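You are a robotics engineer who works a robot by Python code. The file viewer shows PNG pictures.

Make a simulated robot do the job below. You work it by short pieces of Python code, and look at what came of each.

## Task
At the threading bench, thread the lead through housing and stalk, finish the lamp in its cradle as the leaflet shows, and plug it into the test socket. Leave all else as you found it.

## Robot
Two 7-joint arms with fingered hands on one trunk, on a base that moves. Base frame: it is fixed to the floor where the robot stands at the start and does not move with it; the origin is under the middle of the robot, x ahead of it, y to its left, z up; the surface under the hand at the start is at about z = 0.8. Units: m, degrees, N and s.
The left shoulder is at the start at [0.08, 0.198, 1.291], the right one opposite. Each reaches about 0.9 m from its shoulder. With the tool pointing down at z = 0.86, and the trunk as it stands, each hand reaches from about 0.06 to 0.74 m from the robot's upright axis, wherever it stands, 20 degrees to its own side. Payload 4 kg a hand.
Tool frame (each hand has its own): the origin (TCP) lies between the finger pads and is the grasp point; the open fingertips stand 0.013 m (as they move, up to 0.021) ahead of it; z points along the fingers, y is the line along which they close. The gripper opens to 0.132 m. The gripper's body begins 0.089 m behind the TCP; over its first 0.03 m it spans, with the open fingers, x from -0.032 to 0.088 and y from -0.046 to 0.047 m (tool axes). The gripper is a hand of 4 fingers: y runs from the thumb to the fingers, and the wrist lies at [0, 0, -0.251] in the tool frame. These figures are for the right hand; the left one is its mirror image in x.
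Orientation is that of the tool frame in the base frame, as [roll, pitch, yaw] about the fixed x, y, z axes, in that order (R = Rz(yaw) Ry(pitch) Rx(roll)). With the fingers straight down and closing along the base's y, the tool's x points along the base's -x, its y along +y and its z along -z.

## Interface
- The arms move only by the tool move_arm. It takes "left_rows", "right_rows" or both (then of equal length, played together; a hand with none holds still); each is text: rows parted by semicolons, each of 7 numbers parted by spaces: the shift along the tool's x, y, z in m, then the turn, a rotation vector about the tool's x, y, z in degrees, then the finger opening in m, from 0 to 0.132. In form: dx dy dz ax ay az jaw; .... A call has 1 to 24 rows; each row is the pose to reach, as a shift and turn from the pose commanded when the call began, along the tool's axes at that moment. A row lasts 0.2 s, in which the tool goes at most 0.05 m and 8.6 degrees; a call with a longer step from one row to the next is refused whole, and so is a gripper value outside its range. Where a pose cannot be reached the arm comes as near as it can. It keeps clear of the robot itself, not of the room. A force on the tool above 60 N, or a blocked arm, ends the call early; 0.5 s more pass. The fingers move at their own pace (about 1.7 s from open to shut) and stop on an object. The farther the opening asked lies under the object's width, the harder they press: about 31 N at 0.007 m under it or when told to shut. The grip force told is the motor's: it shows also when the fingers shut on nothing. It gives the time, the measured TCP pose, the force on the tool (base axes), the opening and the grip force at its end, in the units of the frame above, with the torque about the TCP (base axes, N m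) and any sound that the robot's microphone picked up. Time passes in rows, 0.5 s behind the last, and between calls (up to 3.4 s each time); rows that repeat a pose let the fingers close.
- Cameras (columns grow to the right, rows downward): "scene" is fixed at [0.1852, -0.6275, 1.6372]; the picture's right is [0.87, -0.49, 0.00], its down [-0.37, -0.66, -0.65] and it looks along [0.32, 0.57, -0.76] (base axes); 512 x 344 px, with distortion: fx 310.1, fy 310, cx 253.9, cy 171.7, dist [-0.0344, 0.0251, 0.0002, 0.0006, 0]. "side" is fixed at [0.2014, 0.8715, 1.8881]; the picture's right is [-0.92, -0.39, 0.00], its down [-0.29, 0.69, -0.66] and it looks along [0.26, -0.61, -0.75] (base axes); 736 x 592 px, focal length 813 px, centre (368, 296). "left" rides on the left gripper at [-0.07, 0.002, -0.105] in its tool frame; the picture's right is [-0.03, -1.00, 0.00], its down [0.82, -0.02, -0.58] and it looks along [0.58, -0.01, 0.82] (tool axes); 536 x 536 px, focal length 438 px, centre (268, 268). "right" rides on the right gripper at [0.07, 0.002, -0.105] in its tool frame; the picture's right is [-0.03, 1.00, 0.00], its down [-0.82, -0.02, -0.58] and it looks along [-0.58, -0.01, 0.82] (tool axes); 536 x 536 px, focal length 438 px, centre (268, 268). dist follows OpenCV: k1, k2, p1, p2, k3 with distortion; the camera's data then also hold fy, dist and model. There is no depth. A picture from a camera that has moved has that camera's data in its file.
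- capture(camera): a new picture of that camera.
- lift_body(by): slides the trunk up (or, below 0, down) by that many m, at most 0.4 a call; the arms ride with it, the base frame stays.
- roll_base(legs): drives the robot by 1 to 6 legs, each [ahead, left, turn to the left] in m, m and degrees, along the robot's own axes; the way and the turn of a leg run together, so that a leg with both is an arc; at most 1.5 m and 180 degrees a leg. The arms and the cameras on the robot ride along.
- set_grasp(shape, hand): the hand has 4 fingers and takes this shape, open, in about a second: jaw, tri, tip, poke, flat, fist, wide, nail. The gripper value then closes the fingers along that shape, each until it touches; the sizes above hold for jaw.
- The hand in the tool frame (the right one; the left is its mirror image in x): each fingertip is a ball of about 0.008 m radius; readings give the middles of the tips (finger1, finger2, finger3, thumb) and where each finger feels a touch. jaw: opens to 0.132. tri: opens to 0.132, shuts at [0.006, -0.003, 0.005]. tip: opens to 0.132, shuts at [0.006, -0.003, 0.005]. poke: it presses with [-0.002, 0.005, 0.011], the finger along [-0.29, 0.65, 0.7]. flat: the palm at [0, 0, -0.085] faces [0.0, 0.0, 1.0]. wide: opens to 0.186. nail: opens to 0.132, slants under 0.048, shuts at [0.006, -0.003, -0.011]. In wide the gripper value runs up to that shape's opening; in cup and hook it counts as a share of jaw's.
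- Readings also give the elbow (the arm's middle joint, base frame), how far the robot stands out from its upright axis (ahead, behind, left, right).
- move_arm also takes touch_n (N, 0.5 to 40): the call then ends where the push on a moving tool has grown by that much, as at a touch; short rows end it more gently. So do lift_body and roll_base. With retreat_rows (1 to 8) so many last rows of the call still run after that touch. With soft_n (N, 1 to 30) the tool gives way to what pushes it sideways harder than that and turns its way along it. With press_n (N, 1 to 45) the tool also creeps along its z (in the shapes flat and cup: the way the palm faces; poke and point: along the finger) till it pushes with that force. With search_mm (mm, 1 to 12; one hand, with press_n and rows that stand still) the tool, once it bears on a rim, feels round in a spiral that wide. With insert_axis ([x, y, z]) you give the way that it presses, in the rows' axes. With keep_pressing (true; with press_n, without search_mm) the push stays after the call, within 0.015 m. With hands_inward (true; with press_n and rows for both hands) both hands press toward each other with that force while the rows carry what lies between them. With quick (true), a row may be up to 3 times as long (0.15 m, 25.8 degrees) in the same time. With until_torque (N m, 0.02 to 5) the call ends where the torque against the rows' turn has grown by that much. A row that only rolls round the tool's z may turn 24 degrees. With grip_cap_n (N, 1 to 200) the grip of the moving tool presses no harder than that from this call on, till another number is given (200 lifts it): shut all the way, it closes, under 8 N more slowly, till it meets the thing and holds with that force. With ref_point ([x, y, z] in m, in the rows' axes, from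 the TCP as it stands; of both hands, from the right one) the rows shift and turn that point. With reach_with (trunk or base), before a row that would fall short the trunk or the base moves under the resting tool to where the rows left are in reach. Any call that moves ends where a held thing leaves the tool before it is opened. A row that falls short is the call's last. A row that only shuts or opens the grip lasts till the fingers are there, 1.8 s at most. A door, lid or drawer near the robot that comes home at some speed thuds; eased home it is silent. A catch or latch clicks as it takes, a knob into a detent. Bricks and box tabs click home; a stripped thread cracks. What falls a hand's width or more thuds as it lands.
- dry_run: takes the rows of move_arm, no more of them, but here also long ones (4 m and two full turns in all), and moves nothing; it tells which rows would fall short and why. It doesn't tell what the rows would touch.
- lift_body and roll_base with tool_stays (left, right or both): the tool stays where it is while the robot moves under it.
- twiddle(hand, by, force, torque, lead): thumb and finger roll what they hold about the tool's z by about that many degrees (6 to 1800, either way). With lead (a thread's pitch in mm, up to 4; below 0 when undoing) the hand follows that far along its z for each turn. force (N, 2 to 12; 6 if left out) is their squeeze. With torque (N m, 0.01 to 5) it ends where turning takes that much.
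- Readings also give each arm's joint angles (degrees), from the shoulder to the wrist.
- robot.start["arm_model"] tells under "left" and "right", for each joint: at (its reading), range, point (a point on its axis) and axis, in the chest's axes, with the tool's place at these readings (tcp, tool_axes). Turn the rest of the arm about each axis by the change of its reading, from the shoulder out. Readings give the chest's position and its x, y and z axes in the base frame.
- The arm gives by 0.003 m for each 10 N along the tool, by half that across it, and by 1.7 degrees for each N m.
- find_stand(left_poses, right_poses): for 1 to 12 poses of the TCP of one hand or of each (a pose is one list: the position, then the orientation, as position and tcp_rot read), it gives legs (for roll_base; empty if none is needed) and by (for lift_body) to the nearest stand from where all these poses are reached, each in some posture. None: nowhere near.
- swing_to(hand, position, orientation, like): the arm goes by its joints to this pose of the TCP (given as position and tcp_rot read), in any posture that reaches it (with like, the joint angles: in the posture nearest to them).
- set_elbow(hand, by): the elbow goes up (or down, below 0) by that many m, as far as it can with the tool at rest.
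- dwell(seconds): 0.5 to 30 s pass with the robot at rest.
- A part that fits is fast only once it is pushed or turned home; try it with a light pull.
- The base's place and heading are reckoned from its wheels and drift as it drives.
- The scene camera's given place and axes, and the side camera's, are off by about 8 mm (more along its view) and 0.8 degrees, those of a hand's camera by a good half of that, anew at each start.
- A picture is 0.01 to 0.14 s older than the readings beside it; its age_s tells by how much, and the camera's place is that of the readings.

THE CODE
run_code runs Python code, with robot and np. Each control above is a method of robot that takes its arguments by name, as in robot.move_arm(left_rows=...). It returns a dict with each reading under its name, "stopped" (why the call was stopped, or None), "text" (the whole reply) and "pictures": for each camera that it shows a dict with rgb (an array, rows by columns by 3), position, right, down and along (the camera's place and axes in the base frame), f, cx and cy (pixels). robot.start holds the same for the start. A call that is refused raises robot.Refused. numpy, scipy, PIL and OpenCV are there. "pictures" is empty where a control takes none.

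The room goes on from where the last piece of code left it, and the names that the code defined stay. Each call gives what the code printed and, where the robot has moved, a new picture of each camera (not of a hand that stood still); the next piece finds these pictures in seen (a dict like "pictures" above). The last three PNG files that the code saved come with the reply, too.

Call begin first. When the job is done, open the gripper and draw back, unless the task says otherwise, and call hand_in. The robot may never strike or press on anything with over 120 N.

Request:
begin()

```text
The code runs in /workdir/runs/start0.
clock: 0.0
left_position: [0.3528, 0.4846, 0.9393]
left_tcp_rot: [-180.0, 0.1, 180.0]
left_wrist_force: [0.0, 0.2, -0.7]
left_torque: [-0.01, 0.01, -0.01]
left_finger_gap: 0.1318
left_finger_force: 0.0
left_shape: jaw
left_fingertips: [[-0.0183, 0.0732, 0.0056], [0.0182, 0.0742, 0.0051], [0.0178, -0.0738, 0.0055], [-0.0174, -0.0736, 0.0055]]
left_joint angles: [46.7, -19.0, 79.5, 57.5, 106.3, 163.4, 149.5]
left_elbow: [0.1536, 0.2788, 1.0811]
right_position: [0.4763, -0.522, 0.9092]
right_tcp_rot: [-179.9, 0.1, -180.0]
right_wrist_force: [-0.6, 0.2, 0.5]
right_torque: [0.03, 0.02, 0.05]
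right_finger_gap: 0.132
right_finger_force: 0.1
right_shape: jaw
right_fingertips: [[0.018, 0.0741, 0.0045], [-0.0181, 0.0742, 0.0046], [-0.0177, -0.0745, 0.005], [0.0171, -0.0738, 0.0055]]
right_joint angles: [39.4, 28.1, 17.2, 72.6, 106.8, 162.9, -22.6]
right_elbow: [0.2551, -0.3406, 1.0517]
trunk travel left (down, up): [-0.7, 0.14]
robot x, y, heading: [0.0005, -0.0016, 0.3]
stands out: [0.534, 0.275, 0.569, 0.605]
chest position: [0.002, 0.0006, 1.2907]
chest axes: [[1.0, 0.0, -0.002], [0.0, 1.0, 0.0003], [0.002, -0.0003, 1.0]]
at 0 s; pictures: scene, right, left, side
```

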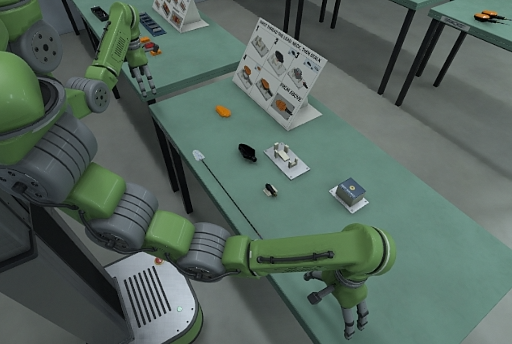

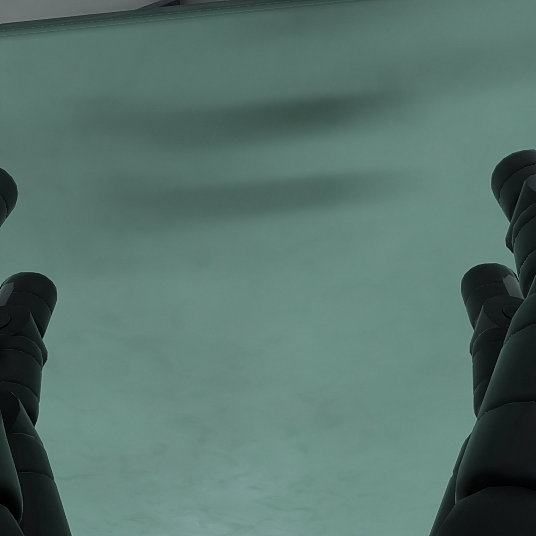

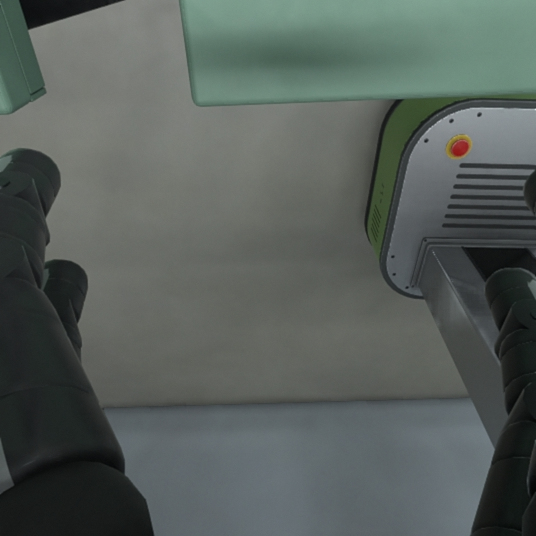

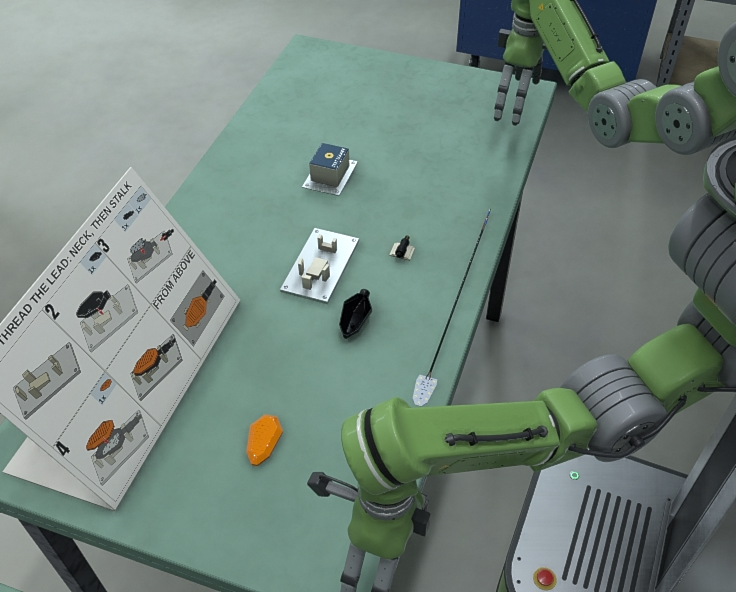

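```python
import numpy as np, cv2, json, os
from PIL import Image
from scipy.spatial.transform import Rotation as Ro
S=robot.start
print(S.keys())
for k,p in S['pictures'].items():
    print(k,{a:(b if a!='rgb' else b.shape) for a,b in p.items()})
print(S['arm_model'])
def crop(p,x0,y0,x1,y1,s,name):
    im=p['rgb'] if isinstance(p,dict) else p
    c=cv2.resize(np.ascontiguousarray(im[y0:y1,x0:x1]),None,fx=s,fy=s,interpolation=cv2.INTER_CUBIC)
    Image.fromarray(c).save(name)
crop(S['pictures']['side'],0,160,260,520,4,'a.png')
crop(S['pictures']['side'],230,120,510,480,4,'b.png')
crop(S['pictures']['scene'],180,10,390,240,5,'c.png')
print(os.listdir('.'))
```

```text
dict_keys(['stopped', 'text', 'clock', 'left_position', 'left_tcp_rot', 'left_wrist_force', 'left_torque', 'left_finger_gap', 'left_finger_force', 'left_shape', 'left_fingertips', 'left_joint angles', 'left_elbow', 'right_position', 'right_tcp_rot', 'right_wrist_force', 'right_torque', 'right_finger_gap', 'right_finger_force', 'right_shape', 'right_fingertips', 'right_joint angles', 'right_elbow', 'trunk travel left (down, up)', 'robot x, y, heading', 'stands out', 'chest position', 'chest axes', 'pictures', 'arm_model'])
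scene {'position': array([ 0.1852, -0.6275,  1.6372]), 'right': array([ 0.8721, -0.4894,  0.    ]), 'down': array([-0.3705, -0.6603, -0.6532]), 'along': array([ 0.3197,  0.5697, -0.7572]), 'f': 310.1, 'cx': 253.9, 'cy': 171.7, 'fy': 310.0, 'dist': array([-0.0344,  0.0251,  0.0002,  0.0006,  0.    ]), 'model': 'radial', 'age_s': 0.051, 'rgb': (344, 512, 3)}
right {'position': array([ 0.407 , -0.5204,  1.0122]), 'right': array([0.0266, 0.9997, 0.0025]), 'down': array([ 0.8166, -0.0232,  0.5767]), 'along': array([ 0.5766, -0.0133, -0.817 ]), 'f': 438.1, 'cx': 268.0, 'cy': 268.0, 'age_s': 0.031, 'rgb': (536, 536, 3)}
left {'position': array([0.423 , 0.488 , 1.0442]), 'right': array([ 2.610e-02, -9.997e-01, -1.000e-04]), 'down': array([-0.815 , -0.0213,  0.5791]), 'along': array([-0.5788, -0.0151, -0.8153]), 'f': 438.1, 'cx': 268.0, 'cy': 268.0, 'age_s': 0.037, 'rgb': (536, 536, 3)}
side {'position': array([0.2014, 0.8715, 1.8881]), 'right': array([-0.9195, -0.3931,  0.    ]), 'down': array([-0.295 ,  0.6902, -0.6608]), 'along': array([ 0.2597, -0.6076, -0.7506]), 'f': 813.3, 'cx': 368.0, 'cy': 296.0, 'age_s': 0.092, 'rgb': (592, 736, 3)}
{'left': {'at': [46.73, -18.95, 79.49, 57.46, 106.29, 163.42, 149.54], 'range': [[-107.0, 107.0], [-66.0, 124.0], [-26.0, 95.0], [2.0, 147.0], [-164.0, 164.0], [-164.0, 164.0], [-172.0, 172.0]], 'point': [[0.0773, 0.198, 0.1003], [0.0775, 0.198, 0.0002], [0.0404, 0.1582, -0.1587], [0.1529, 0.2775, -0.2097], [0.2235, 0.3526, -0.1956], [0.3489, 0.4861, -0.098], [0.3491, 0.4861, -0.168]], 'axis': [[-0.002, 0.0003, 1.0], [0.7282, -0.6854, 0.0016], [0.7282, -0.6854, 0.0016], [0.7282, -0.6854, 0.0016], [-0.6043, -0.6431, -0.4704], [-0.748, -0.439, 0.4978], [-0.0033, 0.0001, 1.0]], 'slides': [False, False, False, False, False, False, False], 'tcp':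 [0.3497, 0.4861, -0.3493], 'tool_axes': [[-1.0, -0.0002, -0.0032], [-0.0001, 1.0, -0.0001], [0.0033, -0.0001, -1.0]]}, 'right': {'at': [39.41, 28.05, 17.23, 72.57, 106.81, 162.87, -22.62], 'range': [[-107.0, 107.0], [-66.0, 124.0], [-26.0, 95.0], [2.0, 147.0], [-164.0, 164.0], [-164.0, 164.0], [-172.0, 172.0]], 'point': [[0.0773, -0.1971, 0.1004], [0.0775, -0.1971, 0.0004], [0.1388, -0.2473, -0.1477], [0.2508, -0.3392, -0.24], [0.3304, -0.4047, -0.2261], [0.472, -0.5211, -0.1289], [0.4722, -0.5211, -0.1989]], 'axis': [[0.002, -0.0003, -1.0], [-0.6348, -0.7727, -0.001], [-0.6348, -0.7727, -0.001], [-0.6348, -0.7727, -0.001], [0.6823, -0.5611, 0.4687], [0.8009, -0.3332, -0.4976], [0.0031, -0.0002, -1.0]], 'slides': [False, False, False, False, False, False, False], 'tcp': [0.4728, -0.5211, -0.3802], 'tool_axes': [[-1.0, 0.0, -0.0031], [0.0, 1.0, -0.0002], [0.0031, -0.0002, -1.0]]}}
['now.json', '.link', '.new', 'a.png', '.mark', 'c.png', '.shown', 'printed.txt', 'pics', 'b.png']
at 0 s; pictures: a.png, b.png, c.png
```

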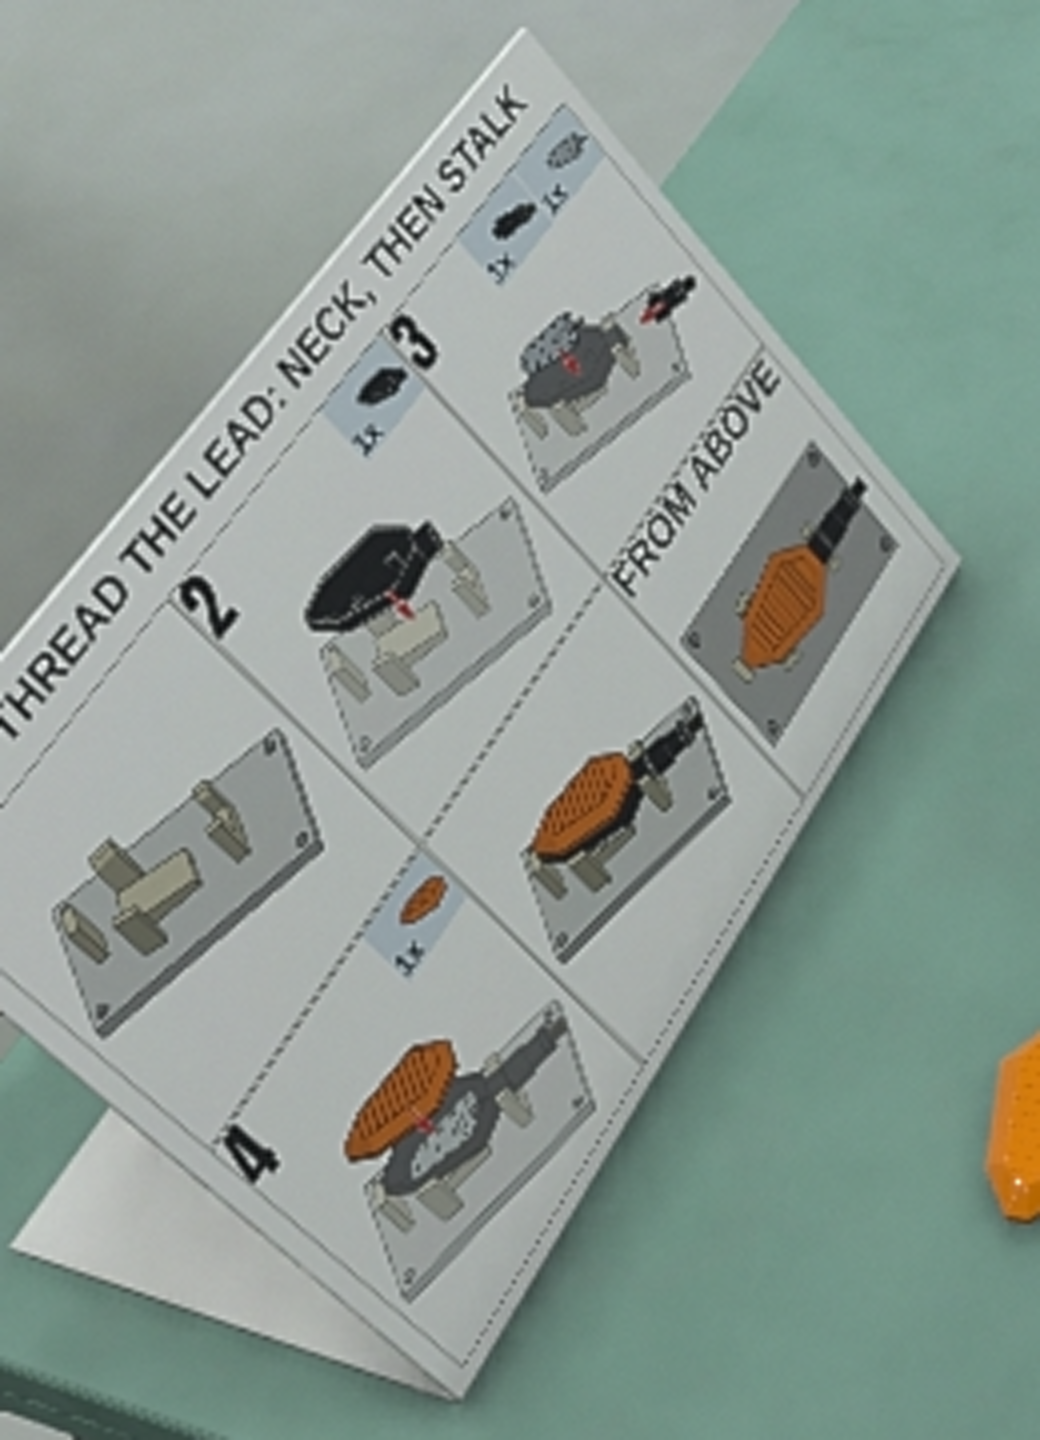

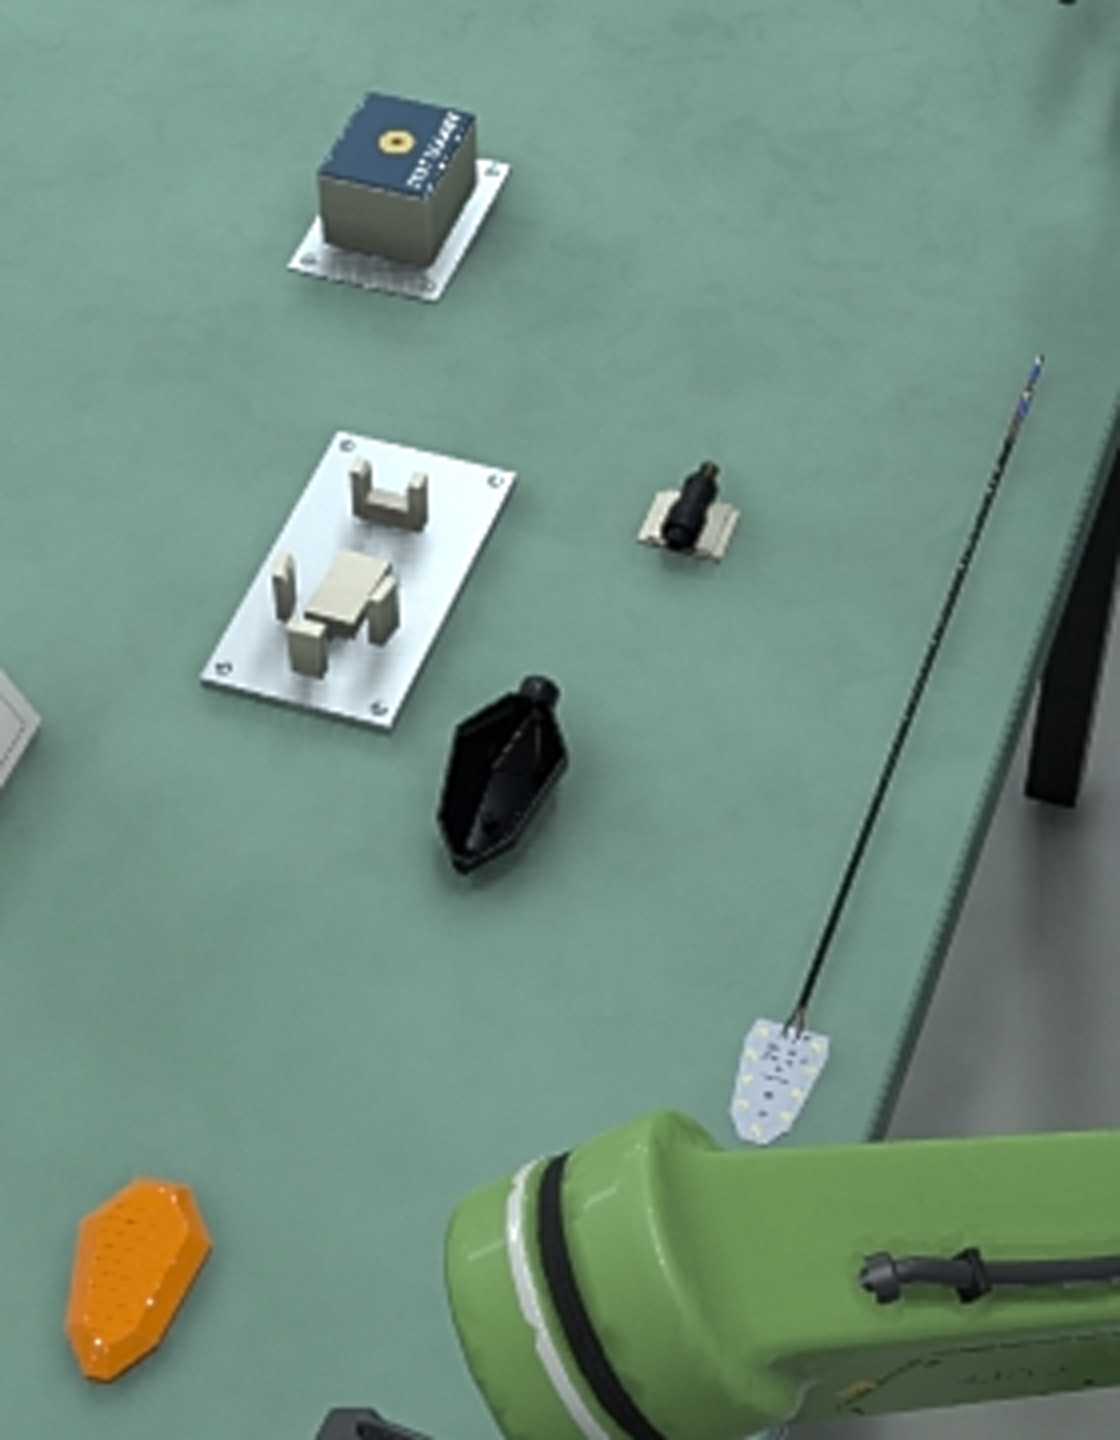

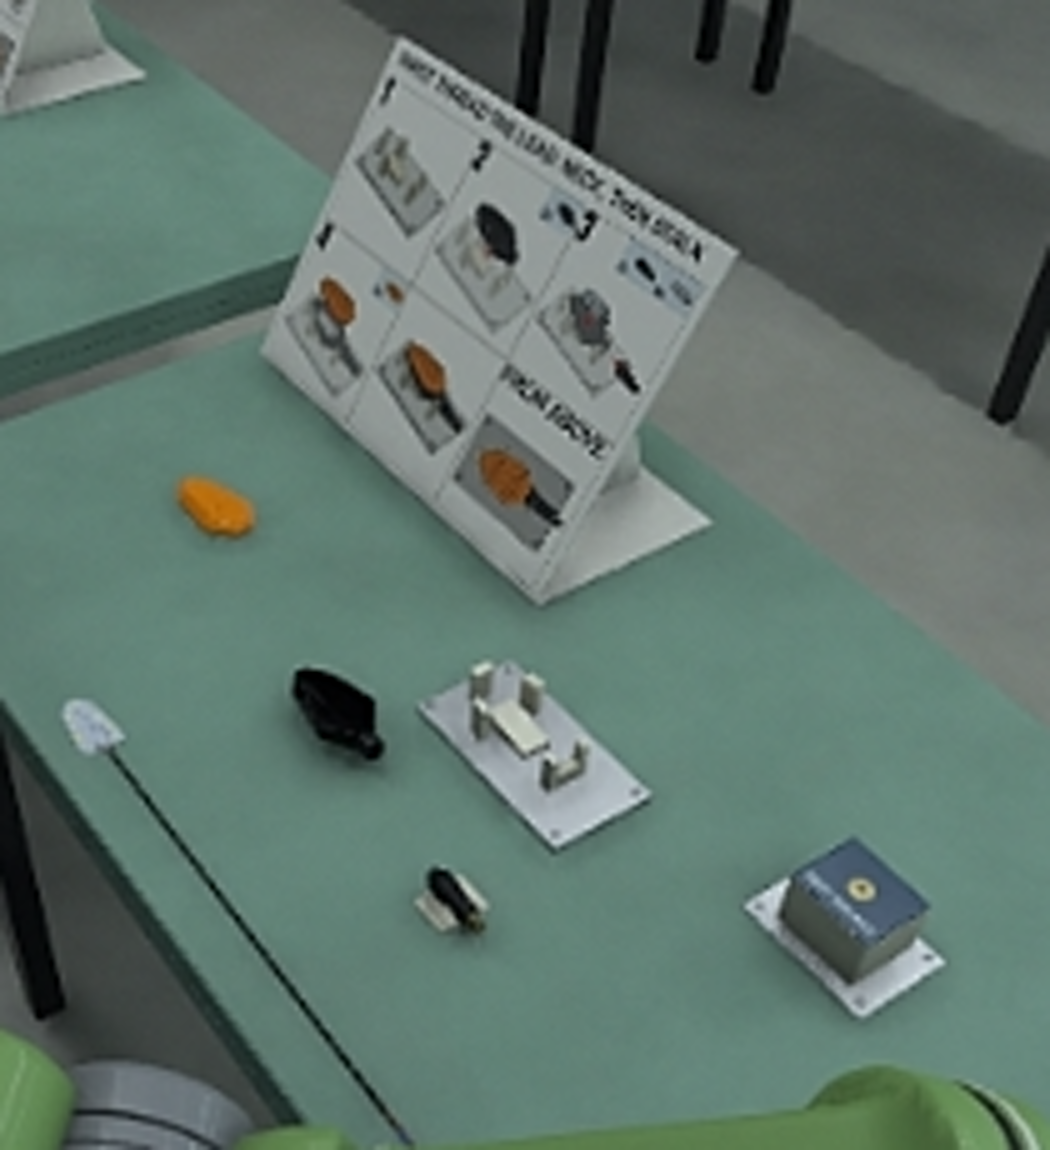

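```python
def ray(p,u,v):
    if 'dist' in p and p['dist'] is not None:
        K=np.array([[p['f'],0,p['cx']],[0,p.get('fy',p['f']),p['cy']],[0,0,1]])
        x,y=cv2.undistortPoints(np.array([[[u,v]]],float),K,np.array(p['dist'],float))[0,0]
    else:
        x,y=(u-p['cx'])/p['f'],(v-p['cy'])/p['f']
    d=np.array(p['along'])+x*np.array(p['right'])+y*np.array(p['down'])
    return np.array(p['position']),d/np.linalg.norm(d)
def onz(p,u,v,z=0.8):
    o,d=ray(p,u,v); return o+d*(z-o[2])/d[2]
def tri(*obs):
    A=np.zeros((3,3));b=np.zeros(3);rs=[]
    for p,u,v in obs:
        o,d=ray(p,u,v);M=np.eye(3)-np.outer(d,d);A+=M;b+=M@o;rs.append((o,M))
    X=np.linalg.solve(A,b)
    return X,[round(float(np.linalg.norm(M@(X-o))*1000),2) for o,M in rs]
def proj(p,X):
    d=np.array(X)-p['position'];x,y,z=d@p['right'],d@p['down'],d@p['along']
    x/=z;y/=z
    if 'dist' in p and p['dist'] is not None:
        k1,k2,p1,p2,k3=p['dist'];r2=x*x+y*y;c=1+k1*r2+k2*r2*r2+k3*r2**3
        x,y=x*c+2*p1*x*y+p2*(r2+2*x*x),y*c+p1*(r2+2*y*y)+2*p2*x*y
    return np.array([p['cx']+p['f']*x,p['cy']+p.get('fy',p['f'])*y])
np.set_printoptions(precision=4,suppress=True,linewidth=160)
sd=S['pictures']['side'];sc=S['pictures']['scene']
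def B(x,y): return (230+x/4,120+y/4)
def C(x,y): return (180+x/5,10+y/5)
for n,b,c in [('socket',B(396,141),C(862,888)),('cr1',B(338,432),C(652,793)),('cr2',B(516,473),C(556,848)),('cr3',B(390,727),C(417,707)),('lens',B(140,1275),C(216,505)),('housing',B(503,780),C(337,710)),('stalk',B(690,510),C(453,897)),('board',B(778,1080),C(92,728)),('leafR',(240,301),C(541,603)),('leafL',(115,509),C(262,352)),('leafTR',(131,167),C(738,250))]:
    print(n,tri((sd,*b),(sc,*c)),onz(sd,*b))
print('tip',onz(sd,*B(1040,356)),'root',onz(sd,*B(800,1015)))
for uv in [(297,36),(556,83),(0,500),(270,591),(450,385),(500,240)]: print(uv,onz(sd,*uv))
```

```text
socket (array([ 0.7592, -0.2566,  0.8686]), [9.54, 9.54]) [ 0.8083 -0.3397  0.8   ]
cr1 (array([ 0.7172, -0.0993,  0.8268]), [9.47, 9.47]) [ 0.741  -0.1291  0.8   ]
cr2 (array([ 0.6304, -0.1082,  0.8266]), [9.06, 9.06]) [ 0.6511 -0.1371  0.8   ]
cr3 (array([0.6176, 0.0548, 0.8254]), [9.96, 9.96]) [0.6385 0.0314 0.8   ]
lens (array([0.589 , 0.3391, 0.827 ]), [8.95, 8.95]) [0.6087 0.3232 0.8   ]
housing (array([0.5583, 0.0706, 0.8365]), [8.69, 8.69]) [0.5802 0.0398 0.8   ]
stalk (array([ 0.5456, -0.1132,  0.8317]), [9.28, 9.28]) [ 0.566  -0.1466  0.8   ]
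board (array([0.401 , 0.156 , 0.8197]), [9.12, 9.12]) [0.4142 0.1411 0.8   ]
leafR (array([0.7614, 0.1096, 0.8212]), [8.12, 8.12]) [0.7819 0.0908 0.8   ]
leafL (array([0.7266, 0.5245, 0.8282]), [11.04, 11.04]) [0.7533 0.5127 0.8   ]
leafTR (array([0.9102, 0.1228, 1.0783]), [8.71, 8.71]) [ 1.1693 -0.1437  0.8   ]
tip [ 0.4468 -0.3134  0.8   ] root [0.4172 0.1072 0.8   ]
(297, 36) [ 1.0775 -0.7302  0.8   ]
(556, 83) [ 0.4358 -0.785   0.8   ]
(0, 500) [0.9159 0.5668 0.8   ]
(270, 591) [0.4909 0.531  0.8   ]
(450, 385) [0.3795 0.1156 0.8   ]
(500, 240) [ 0.4032 -0.2379  0.8   ]
at 0 s; pictures: none, as the robot has not moved
```

```python
import pickle,time
ST=dict(S); LOG=[]; PICS={}
def RPY(r): return Ro.from_euler('xyz',r,degrees=True).as_matrix()
def toRPY(R): return Ro.from_matrix(R).as_euler('xyz',degrees=True)
def RV(v): return Ro.from_rotvec(np.array(v,float),degrees=True).as_matrix()
def upd(r):
    for k,v in r.items():
        if k!='pictures': ST[k]=v
    return r
def pose(h): return np.array(ST[h+'_position'],float),RPY(ST[h+'_tcp_rot'])
JAW={'left':0.132,'right':0.132}
def brief(r,h=None):
    for hh in ([h] if h else ['left','right']):
        print(hh,'p',ST[hh+'_position'],'r',ST[hh+'_tcp_rot'],'F',ST[hh+'_wrist_force'],'T',ST[hh+'_torque'],'gap',ST[hh+'_finger_gap'],'gf',ST[hh+'_finger_force'],'j',ST[hh+'_joint angles'])
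    ex={k:v for k,v in r.items() if k not in S and k!='pictures'}
    print('  t',r.get('clock'),'stopped',r.get('stopped'),ex if ex else '')
def mkrows(h,p1,R1,jaw=None,n=None,step=0.04,astep=7.5,ease=False):
    p0,R0=pose(h)
    if p1 is None: p1=p0
    if R1 is None: R1=R0
    d=R0.T@(np.array(p1)-p0); rv=Ro.from_matrix(R0.T@R1).as_rotvec(degrees=True)
    if n is None: n=max(1,int(np.ceil(max(np.linalg.norm(d)/step,np.linalg.norm(rv)/astep))))
    if jaw is None: jaw=JAW[h]
    return [list(d*(i/n))+list(rv*(i/n))+[jaw] for i in range(1,n+1)]
def fmt(rows): return '; '.join(' '.join('%.5f'%x for x in r) for r in rows)
def go(h,p=None,R=None,jaw=None,step=0.04,astep=7.5,hold=0,quiet=False,**kw):
    p0,R0=pose(h)
    p=p0 if p is None else np.array(p,float); R=R0 if R is None else R
    if jaw is not None: JAW[h]=jaw
    while True:
        rows=mkrows(h,p,R,None,None,step,astep)
        last=len(rows)<=24-hold
        rows=rows+[rows[-1]]*hold if last else rows[:22]
        r=upd(robot.move_arm(**{h+'_rows':fmt(rows)},**kw))
        if last or r['stopped']: break
    if not quiet or r['stopped']: brief(r,h)
    return r
def dry(h,p,R):
    r=robot.dry_run(**{h+'_rows':fmt(mkrows(h,p,R,n=6))}); print(r['text']); return r
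def cap(c,name=None):
    r=robot.capture(camera=c); p=r['pictures'][c]
    if c in('left','right'):
        p['tcp']=pose(c)
    p['cam']=c
    if name: PICS[name]=p
    return p
def DOWN(yaw=0,pitch=0,roll=0):
    # fingers down; yaw about the base z from the start attitude; pitch about tool y; roll about tool x
    return RV([0,0,yaw])@RPY([180,0,180])@RV([0,pitch,0])@RV([roll,0,0])
CAMP={'right':np.array([0.07,0.002,-0.105]),'left':np.array([-0.07,0.002,-0.105])}
CAMA={'right':np.array([-0.578,-0.013,0.816]),'left':np.array([0.578,-0.013,0.816])}
def lookpose(h,X,dist,R):
    return np.array(X)-R@(CAMP[h]+dist*CAMA[h])
print(DOWN(0,20))
r=go('right',[0.476,-0.50,1.02],None)
R=DOWN(0,0); p=lookpose('right',[0.62,-0.10,0.8],0.36,R); print(p)
dry('right',p,R)
print(r['text'])
```

```text
[[-0.9397  0.     -0.342 ]
 [ 0.      1.      0.    ]
 [ 0.342   0.     -0.9397]]
right p [0.4748, -0.4976, 1.0212] r [-179.9, 0.0, -180.0] F [0.4, 0.3, -0.3] T [0.0, -0.02, -0.01] gap 0.132 gf 0.0 j [37.6, 13.6, 75.4, 29.3, 104.7, 165.1, -22.8]
  t 1.8 stopped None {"right joints allow a turn about the tool's z of": [190.0, -170.0]}
[ 0.4819 -0.0973  0.9888]
right hand would fall short: row 3, 4, 5, 6 (row 3: joint 3, 6 at its end (1 is at the shoulder); short by 0.057 m and 0.0 degrees; another posture of the arm reaches the last pose; with reach_with the robot looks for a place from which the rows are in reach)
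right fingertips at the last pose, as now bent (base frame): [[0.464, -0.025, 0.983], [0.5, -0.025, 0.983], [0.5, -0.173, 0.983], [0.464, -0.173, 0.983]]
clock: 1.8
left_position: [0.3525, 0.4847, 0.9393]
left_tcp_rot: [-180.0, 0.0, 180.0]
left_wrist_force: [0.1, -0.3, -0.3]
left_torque: [0.02, -0.01, -0.01]
left_finger_gap: 0.1318
left_finger_force: 0.1
left_shape: jaw
left_fingertips: [[-0.0183, 0.0732, 0.0056], [0.0182, 0.0742, 0.0051], [0.0178, -0.0738, 0.0055], [-0.0174, -0.0736, 0.0055]]
left_joint angles: [46.7, -19.0, 79.6, 57.4, 106.2, 163.4, 149.5]
left_elbow: [0.1536, 0.2788, 1.0811]
right_position: [0.4748, -0.4976, 1.0212]
right_tcp_rot: [-179.9, 0.0, -180.0]
right_wrist_force: [0.4, 0.3, -0.3]
right_torque: [0.0, -0.02, -0.01]
right_finger_gap: 0.132
right_finger_force: 0.0
right_shape: jaw
right_fingertips: [[0.018, 0.0741, 0.0045], [-0.0181, 0.0742, 0.0046], [-0.0177, -0.0745, 0.005], [0.0171, -0.0738, 0.0055]]
right_joint angles: [37.6, 13.6, 75.4, 29.3, 104.7, 165.1, -22.8]
right_elbow: [0.2439, -0.3239, 1.1603]
right joints allow a turn about the tool's z of: [190.0, -170.0]
trunk travel left (down, up): [-0.7, 0.14]
robot x, y, heading: [0.0005, -0.0016, 0.3]
stands out: [0.532, 0.275, 0.569, 0.581]
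chest position: [0.0019, 0.0008, 1.2907]
chest axes: [[1.0, 0.0, -0.0018], [0.0, 1.0, 0.0001], [0.0018, -0.0001, 1.0]]
at 2 s; pictures: scene, right, side
```

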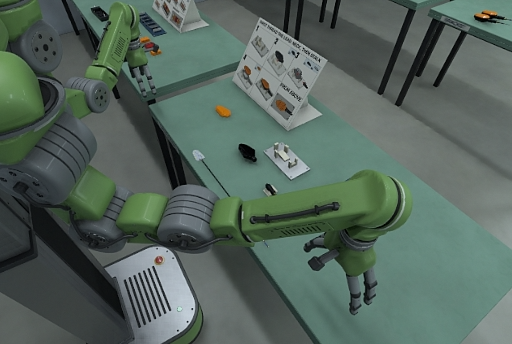

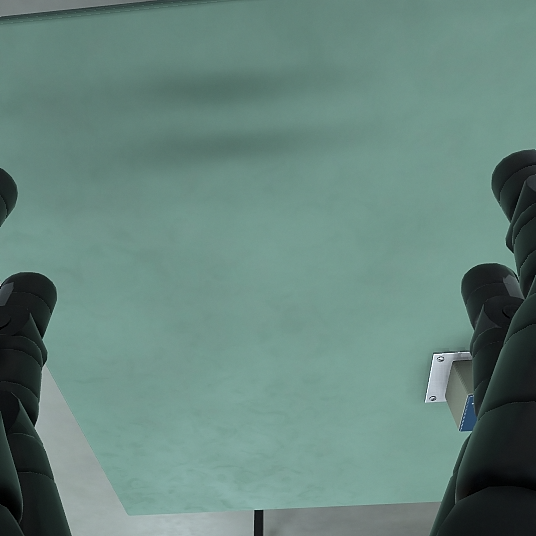

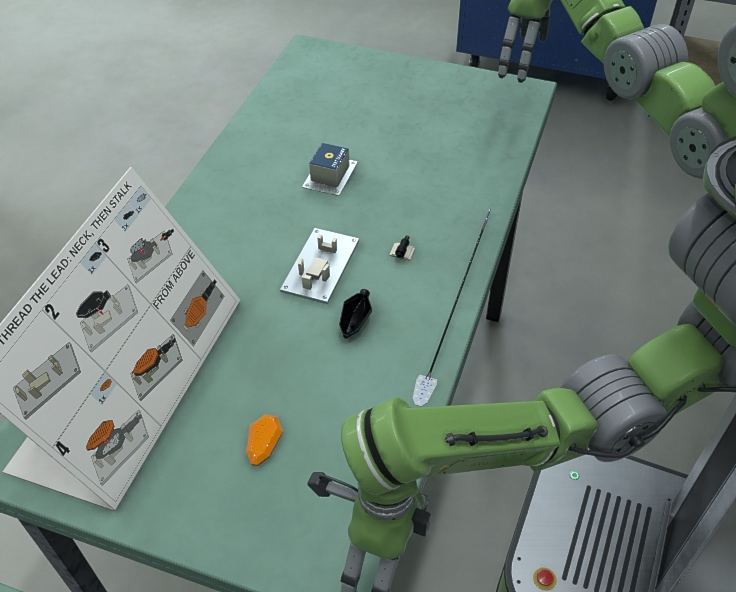

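```python
AM=S['arm_model']
def fk(h,q,full=False):
    m=AM[h]; T=np.eye(4); pts=[]
    for i in range(7):
        a=np.array(m['axis'][i]);a=a/np.linalg.norm(a);p=np.array(m['point'][i])
        pts.append(T[:3,:3]@p+T[:3,3])
        R=RV(a*(q[i]-m['at'][i]));Ti=np.eye(4);Ti[:3,:3]=R;Ti[:3,3]=p-R@p
        T=T@Ti
    P=T[:3,:3]@np.array(m['tcp'])+T[:3,3]; R=T[:3,:3]@np.array(m['tool_axes']).T
    Cx=np.array(ST['chest axes']).T;c=np.array(ST['chest position'])
    if full: return Cx@P+c,Cx@R,[Cx@p+c for p in pts]
    return Cx@P+c,Cx@R
print(fk('right',ST['right_joint angles']),pose('right'))
for uv in [(530,500),(507,575),(600,460)]: print(uv,onz(sd,*uv,0.25),onz(sd,*uv,0.3))
lp=S['pictures']['left']
for uv in [(450,100),(400,100),(370,200),(195,103),(530,97)]: print(uv,onz(lp,*uv,0.25),onz(lp,*uv,0.8))
Image.fromarray(cv2.resize(sc['rgb'],None,fx=2.5,fy=2.5,interpolation=cv2.INTER_CUBIC)).save('a.png')
print(robot.find_stand(right_poses=[[0.78,-0.28,0.92,180,0,180],[0.45,-0.3,0.81,180,0,180],[0.68,-0.1,0.85,180,0,180]],left_poses=[[0.68,0,0.85,180,0,0],[0.41,0.15,0.81,180,0,0]]))
```

```text
(array([ 0.4707, -0.4973,  1.0225]), array([[-1.    ,  0.0021,  0.0003],
       [ 0.0021,  1.    ,  0.0007],
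       [-0.0003,  0.0007, -1.    ]])) (array([ 0.4748, -0.4976,  1.0212]), array([[-1.    , -0.    ,  0.    ],
       [-0.    ,  1.    , -0.0017],
       [-0.    , -0.0017, -1.    ]]))
(530, 500) [ 0.206  -0.0452  0.25  ] [ 0.2058 -0.0172  0.3   ]
(507, 575) [0.2037 0.1373 0.25  ] [0.2036 0.1597 0.3   ]
(600, 460) [ 0.0863 -0.2045  0.25  ] [ 0.0899 -0.1716  0.3   ]
(450, 100) [0.2275 0.1648 0.25  ] [0.3629 0.3886 0.8   ]
(400, 100) [0.2252 0.2521 0.25  ] [0.3622 0.4155 0.8   ]
(370, 200) [0.0315 0.2734 0.25  ] [0.3026 0.422  0.8   ]
(195, 103) [0.2107 0.6106 0.25  ] [0.3577 0.5257 0.8   ]
(530, 97) [0.2361 0.0269 0.25  ] [0.3655 0.3462 0.8   ]
{'stopped': None, 'text': 'legs: [[0.225, 0.075, 0.0]]\nby: 0.0', 'legs': [[0.225, 0.075, 0.0]], 'by': 0.0, 'pictures': {}}
at 2 s; pictures: scene, side, a.png
```

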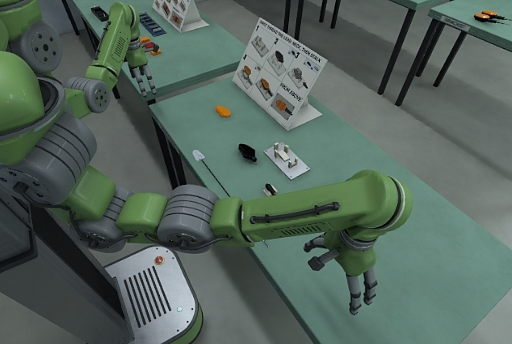

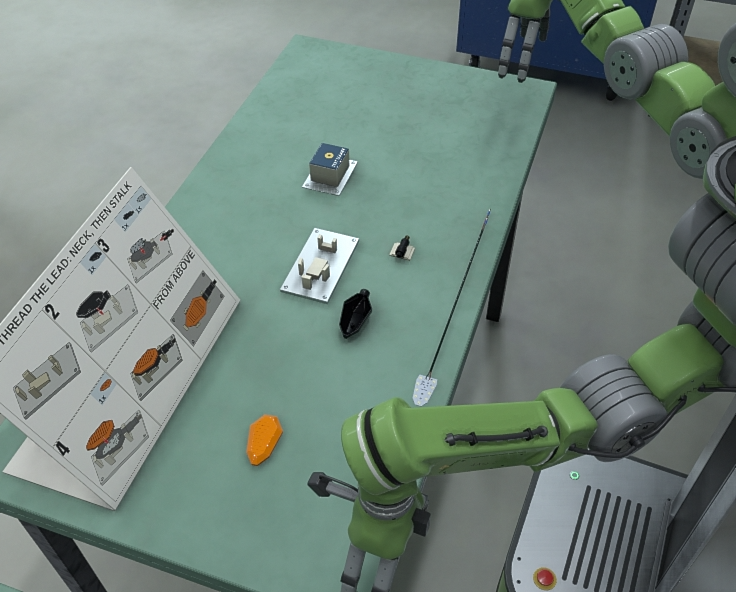

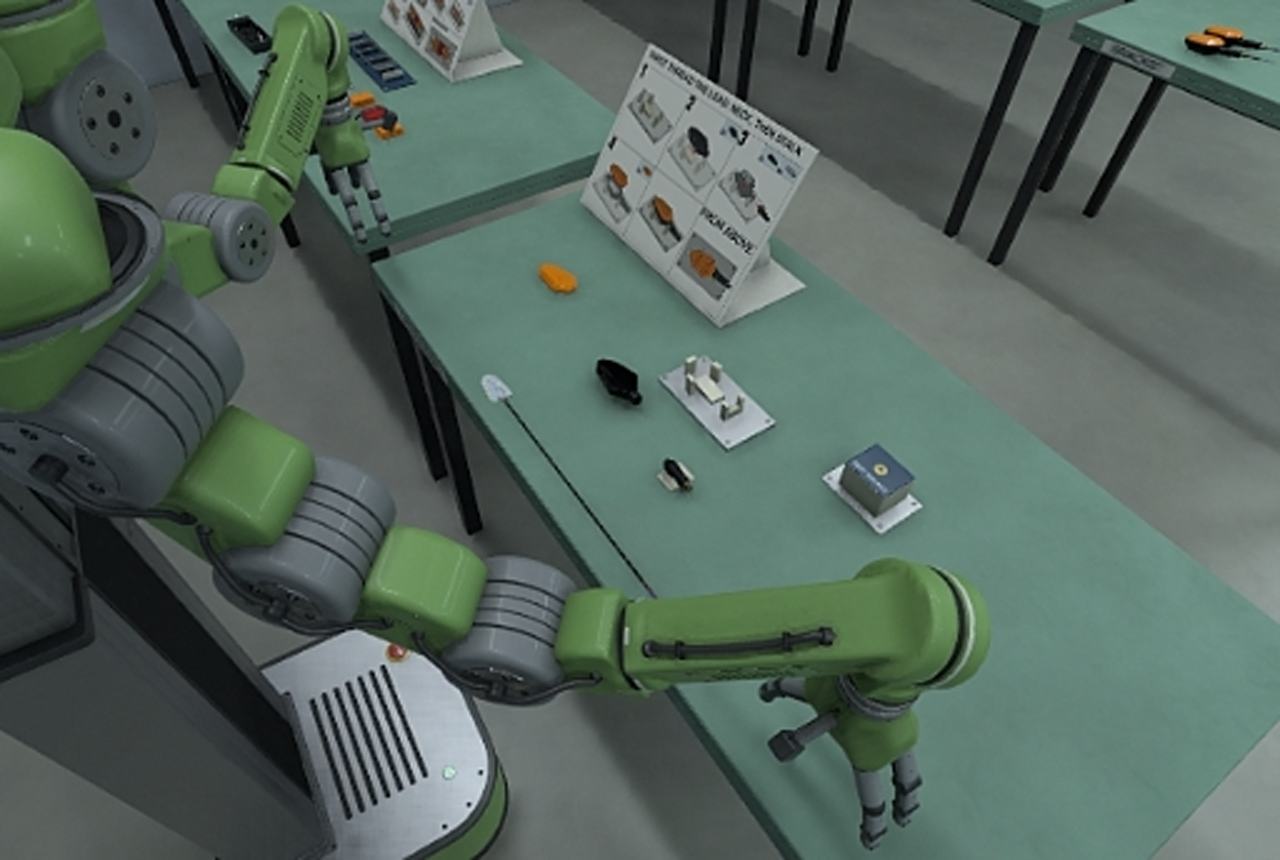

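```python
r=upd(robot.lift_body(by=0.06)); brief(r)
r=upd(robot.roll_base(legs=[[0.17,0,0]])); brief(r); print(ST['robot x, y, heading'],ST['chest position'],ST['stands out'])
p,R=pose('left')
dry('left',p,DOWN(90))
dry('left',p,DOWN(-90))
```

```text
left p [0.3549, 0.4857, 0.9995] r [179.9, 0.0, 180.0] F [-0.7, 0.7, -0.6] T [0.0, 0.0, 0.0] gap 0.1318 gf 0.0 j [46.7, -19.3, 81.0, 56.2, 106.7, 162.9, 150.0]
right p [0.4741, -0.4979, 1.0809] r [-179.9, 0.0, -180.0] F [-0.2, -0.3, -0.6] T [0.0, -0.02, -0.01] gap 0.132 gf 0.1 j [37.5, 13.9, 76.3, 27.9, 105.9, 163.8, -21.6]
  t 3.1 stopped None 
left p [0.5259, 0.4883, 1.0002] r [179.9, -0.1, -179.6] F [-0.8, -0.3, -0.1] T [0.02, 0.0, -0.01] gap 0.1318 gf 0.1 j [46.7, -19.4, 81.1, 56.1, 106.6, 163.0, 149.9]
right p [0.6514, -0.4956, 1.0833] r [-180.0, -0.2, -179.6] F [-0.1, -0.4, -0.4] T [-0.01, 0.0, -0.01] gap 0.132 gf 0.1 j [37.6, 13.7, 76.8, 27.6, 105.8, 163.9, -21.8]
  t 5.4 stopped None 
[0.1746, 0.0023, 0.6] [0.1772, -0.0002, 1.348] [0.533, 0.275, 0.569, 0.582]
left hand would fall short: row 2, 3, 4, 5, 6 (row 2: joint 6, 7 at its end (1 is at the shoulder); short by 0.001 m and 6.0 degrees; another posture of the arm reaches the last pose; with reach_with the robot looks for a place from which the rows are in reach)
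left fingertips at the last pose, as now bent (base frame): [[0.45, 0.506, 0.995], [0.45, 0.47, 0.996], [0.598, 0.47, 0.996], [0.598, 0.506, 0.996]]
every row is in reach
left fingertips at the last pose, as now bent (base frame): [[0.598, 0.47, 0.996], [0.598, 0.506, 0.996], [0.45, 0.506, 0.995], [0.45, 0.47, 0.996]]
at 5 s; pictures: scene, right, left, side
```

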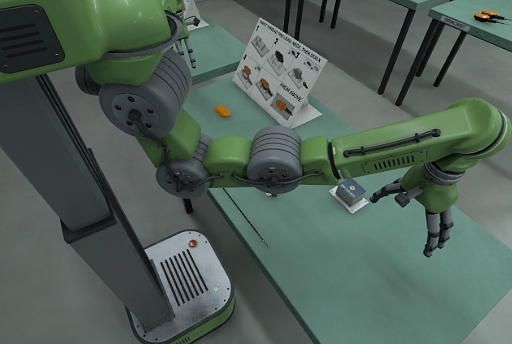

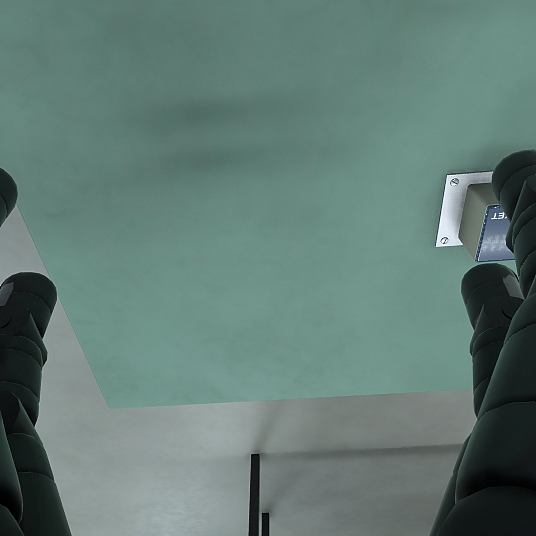

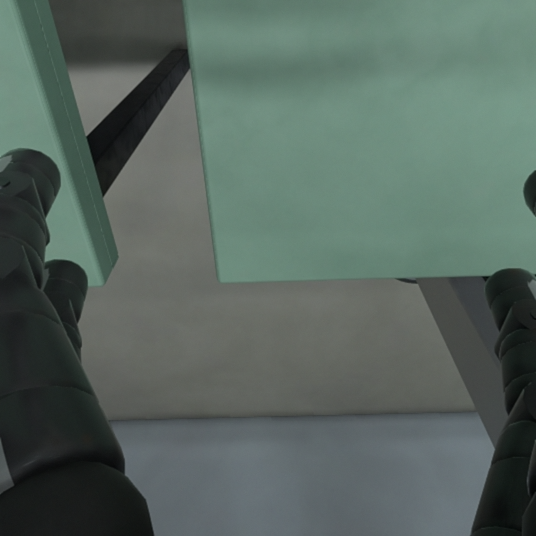

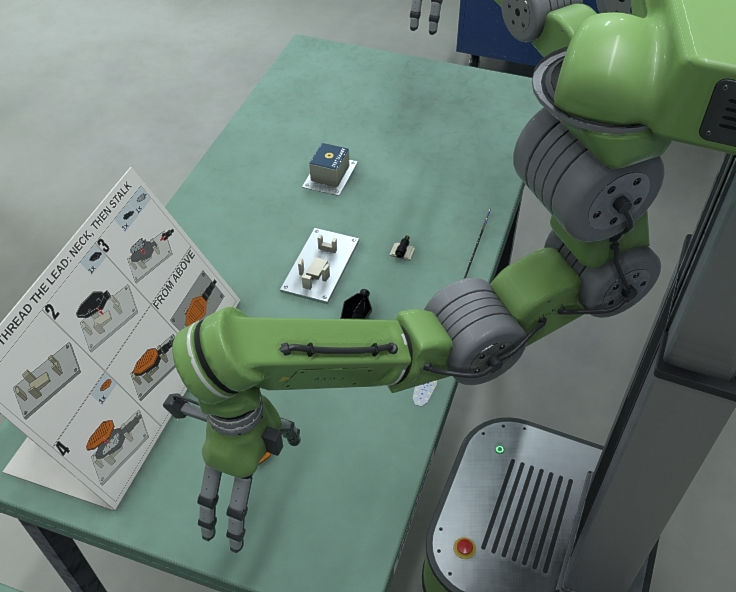

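```python
go('left',None,DOWN(-90),quiet=True); go('left',None,DOWN(-179),quiet=True)
R=DOWN(180,27); p=lookpose('left',[0.83,0.315,0.94],0.40,R); print(p); dry('left',p,R)
go('left',p,R)
pl=cap('left','leaf0'); Image.fromarray(cv2.resize(pl['rgb'][::-1,::-1].copy(),None,fx=2,fy=2,interpolation=cv2.INTER_CUBIC)).save('a.png')
```

```text
[0.5859 0.3118 1.0641]
every row is in reach
left fingertips at the last pose, as now bent (base frame): [[0.571, 0.237, 1.051], [0.603, 0.237, 1.068], [0.603, 0.385, 1.067], [0.571, 0.385, 1.051]]
left p [0.5863, 0.3111, 1.0645] r [-179.9, -27.0, -0.2] F [-0.8, -0.9, -0.2] T [0.0, 0.01, -0.03] gap 0.1318 gf 0.1 j [27.3, -41.5, 76.5, 103.1, 132.0, 149.3, 8.8]
  t 14.0 stopped None {"left joints allow a turn about the tool's z of": [0.0, -170.0]}
at 14 s; pictures: scene, left, side, a.png
```

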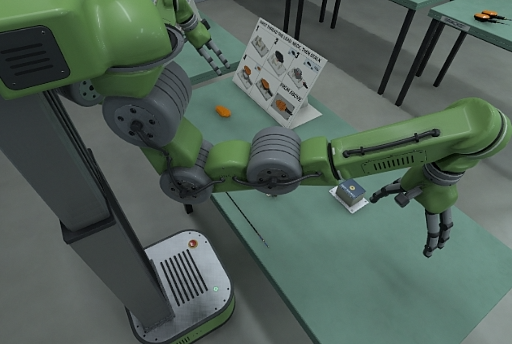

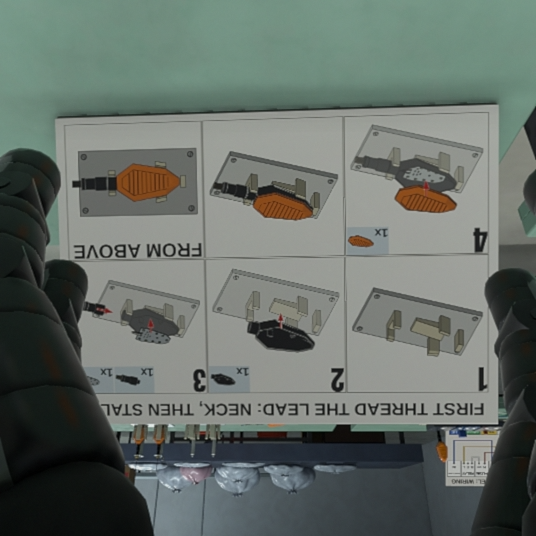

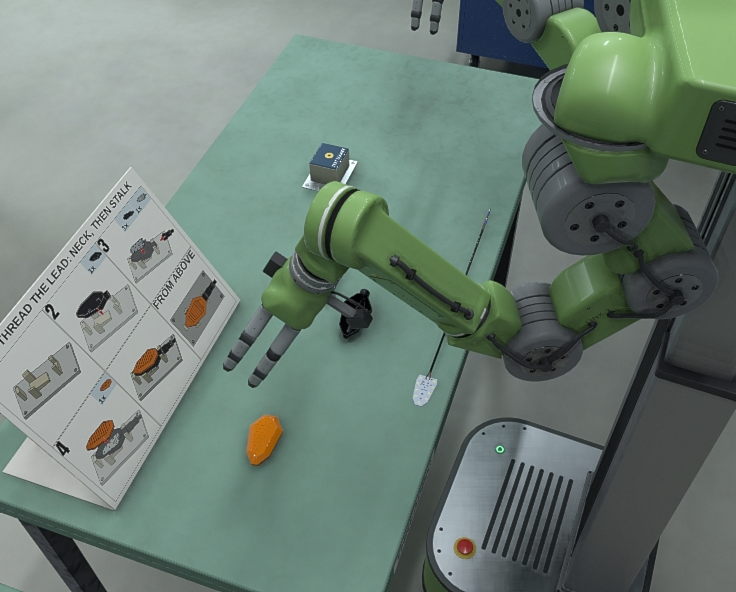

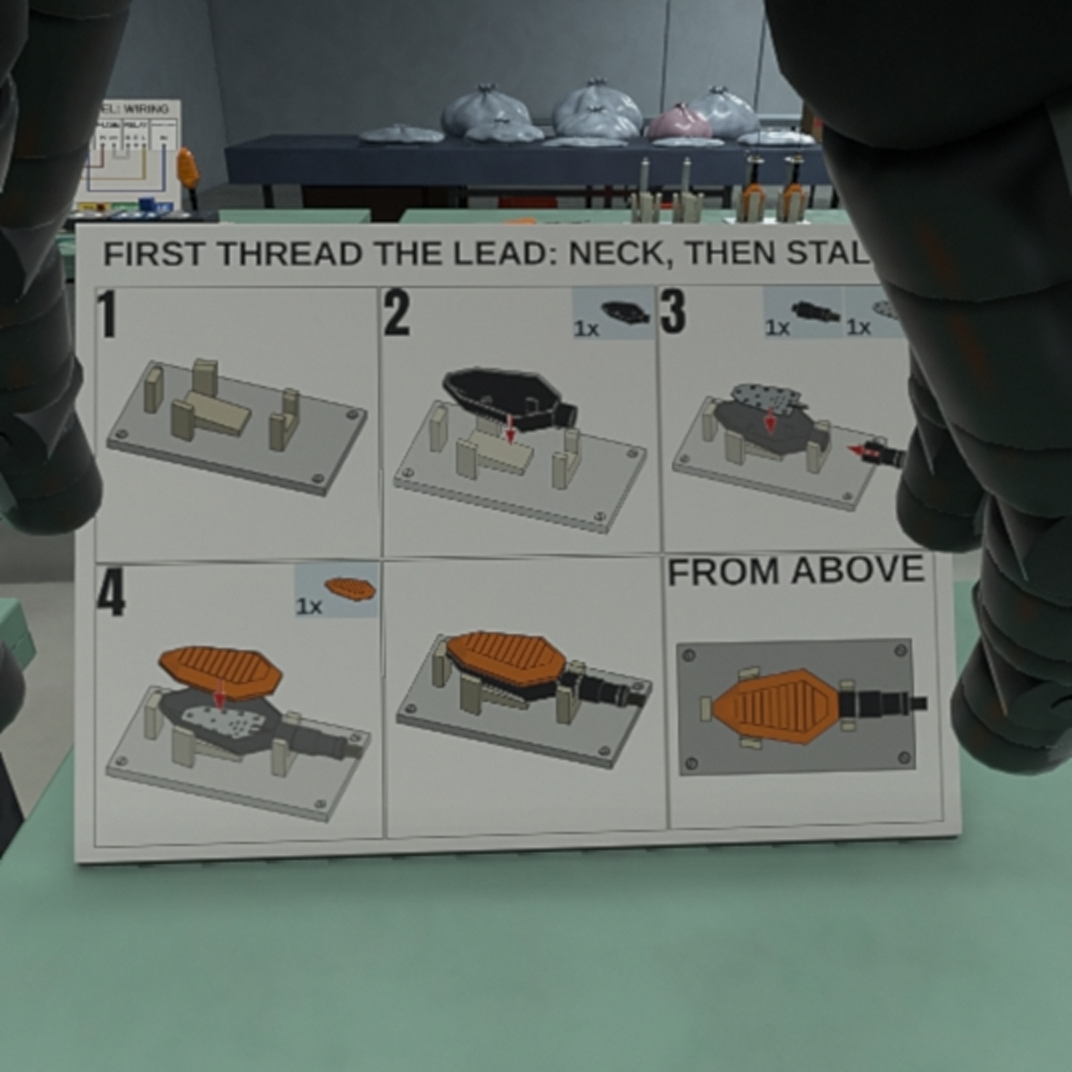

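```python
def show(p,name,s=2,box=None,gam=1.0,flip=None):
    im=p['rgb']
    if box: im=im[box[1]:box[3],box[0]:box[2]]
    if flip: im=im[::-1,::-1]
    im=cv2.resize(np.ascontiguousarray(im),None,fx=s,fy=s,interpolation=cv2.INTER_CUBIC)
    if gam!=1: im=(255*(im/255.)**gam).astype(np.uint8)
    Image.fromarray(im).save(name)
R=DOWN(180,27)
p=lookpose('left',[0.865,0.215,0.985],0.22,R); go('left',p,R); pl=cap('left','leaf1'); show(pl,'a.png',flip=True,gam=0.7)
p=lookpose('left',[0.805,0.235,0.875],0.22,R); go('left',p,R); pl=cap('left','leaf2'); show(pl,'b.png',flip=True,gam=0.7)
p=lookpose('left',[0.795,0.40,0.875],0.22,R); go('left',p,R); pl=cap('left','leaf3'); show(pl,'c.png',flip=True,gam=0.7)
```

```text
left p [0.7806, 0.2154, 1.0246] r [-179.9, -26.8, 0.0] F [0.5, -0.3, -0.2] T [0.0, 0.04, 0.02] gap 0.1318 gf 0.1 j [2.2, 0.2, 50.4, 79.1, 135.1, 128.7, 41.8]
  t 16.4 stopped None {"left joints allow a turn about the tool's z of": [220.0, -140.0]}
left p [0.7182, 0.2333, 0.9135] r [179.7, -27.3, 0.0] F [0.3, -0.7, -0.4] T [0.01, -0.01, 0.01] gap 0.1318 gf 0.2 j [5.7, -14.4, 39.5, 92.5, 147.5, 110.1, 49.1]
  t 17.8 stopped None {"left joints allow a turn about the tool's z of": [220.0, -120.0]}
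left p [0.7087, 0.3996, 0.9173] r [179.8, -26.8, 0.3] F [0.1, -0.9, 0.0] T [0.02, -0.02, -0.02] gap 0.1318 gf 0.0 j [30.2, -5.7, 38.9, 82.7, 156.4, 112.8, 26.1]
  t 19.8 stopped None {"left joints allow a turn about the tool's z of": [200.0, -140.0]}
at 20 s; pictures: scene, left, side, a.png, b.png, c.png
```

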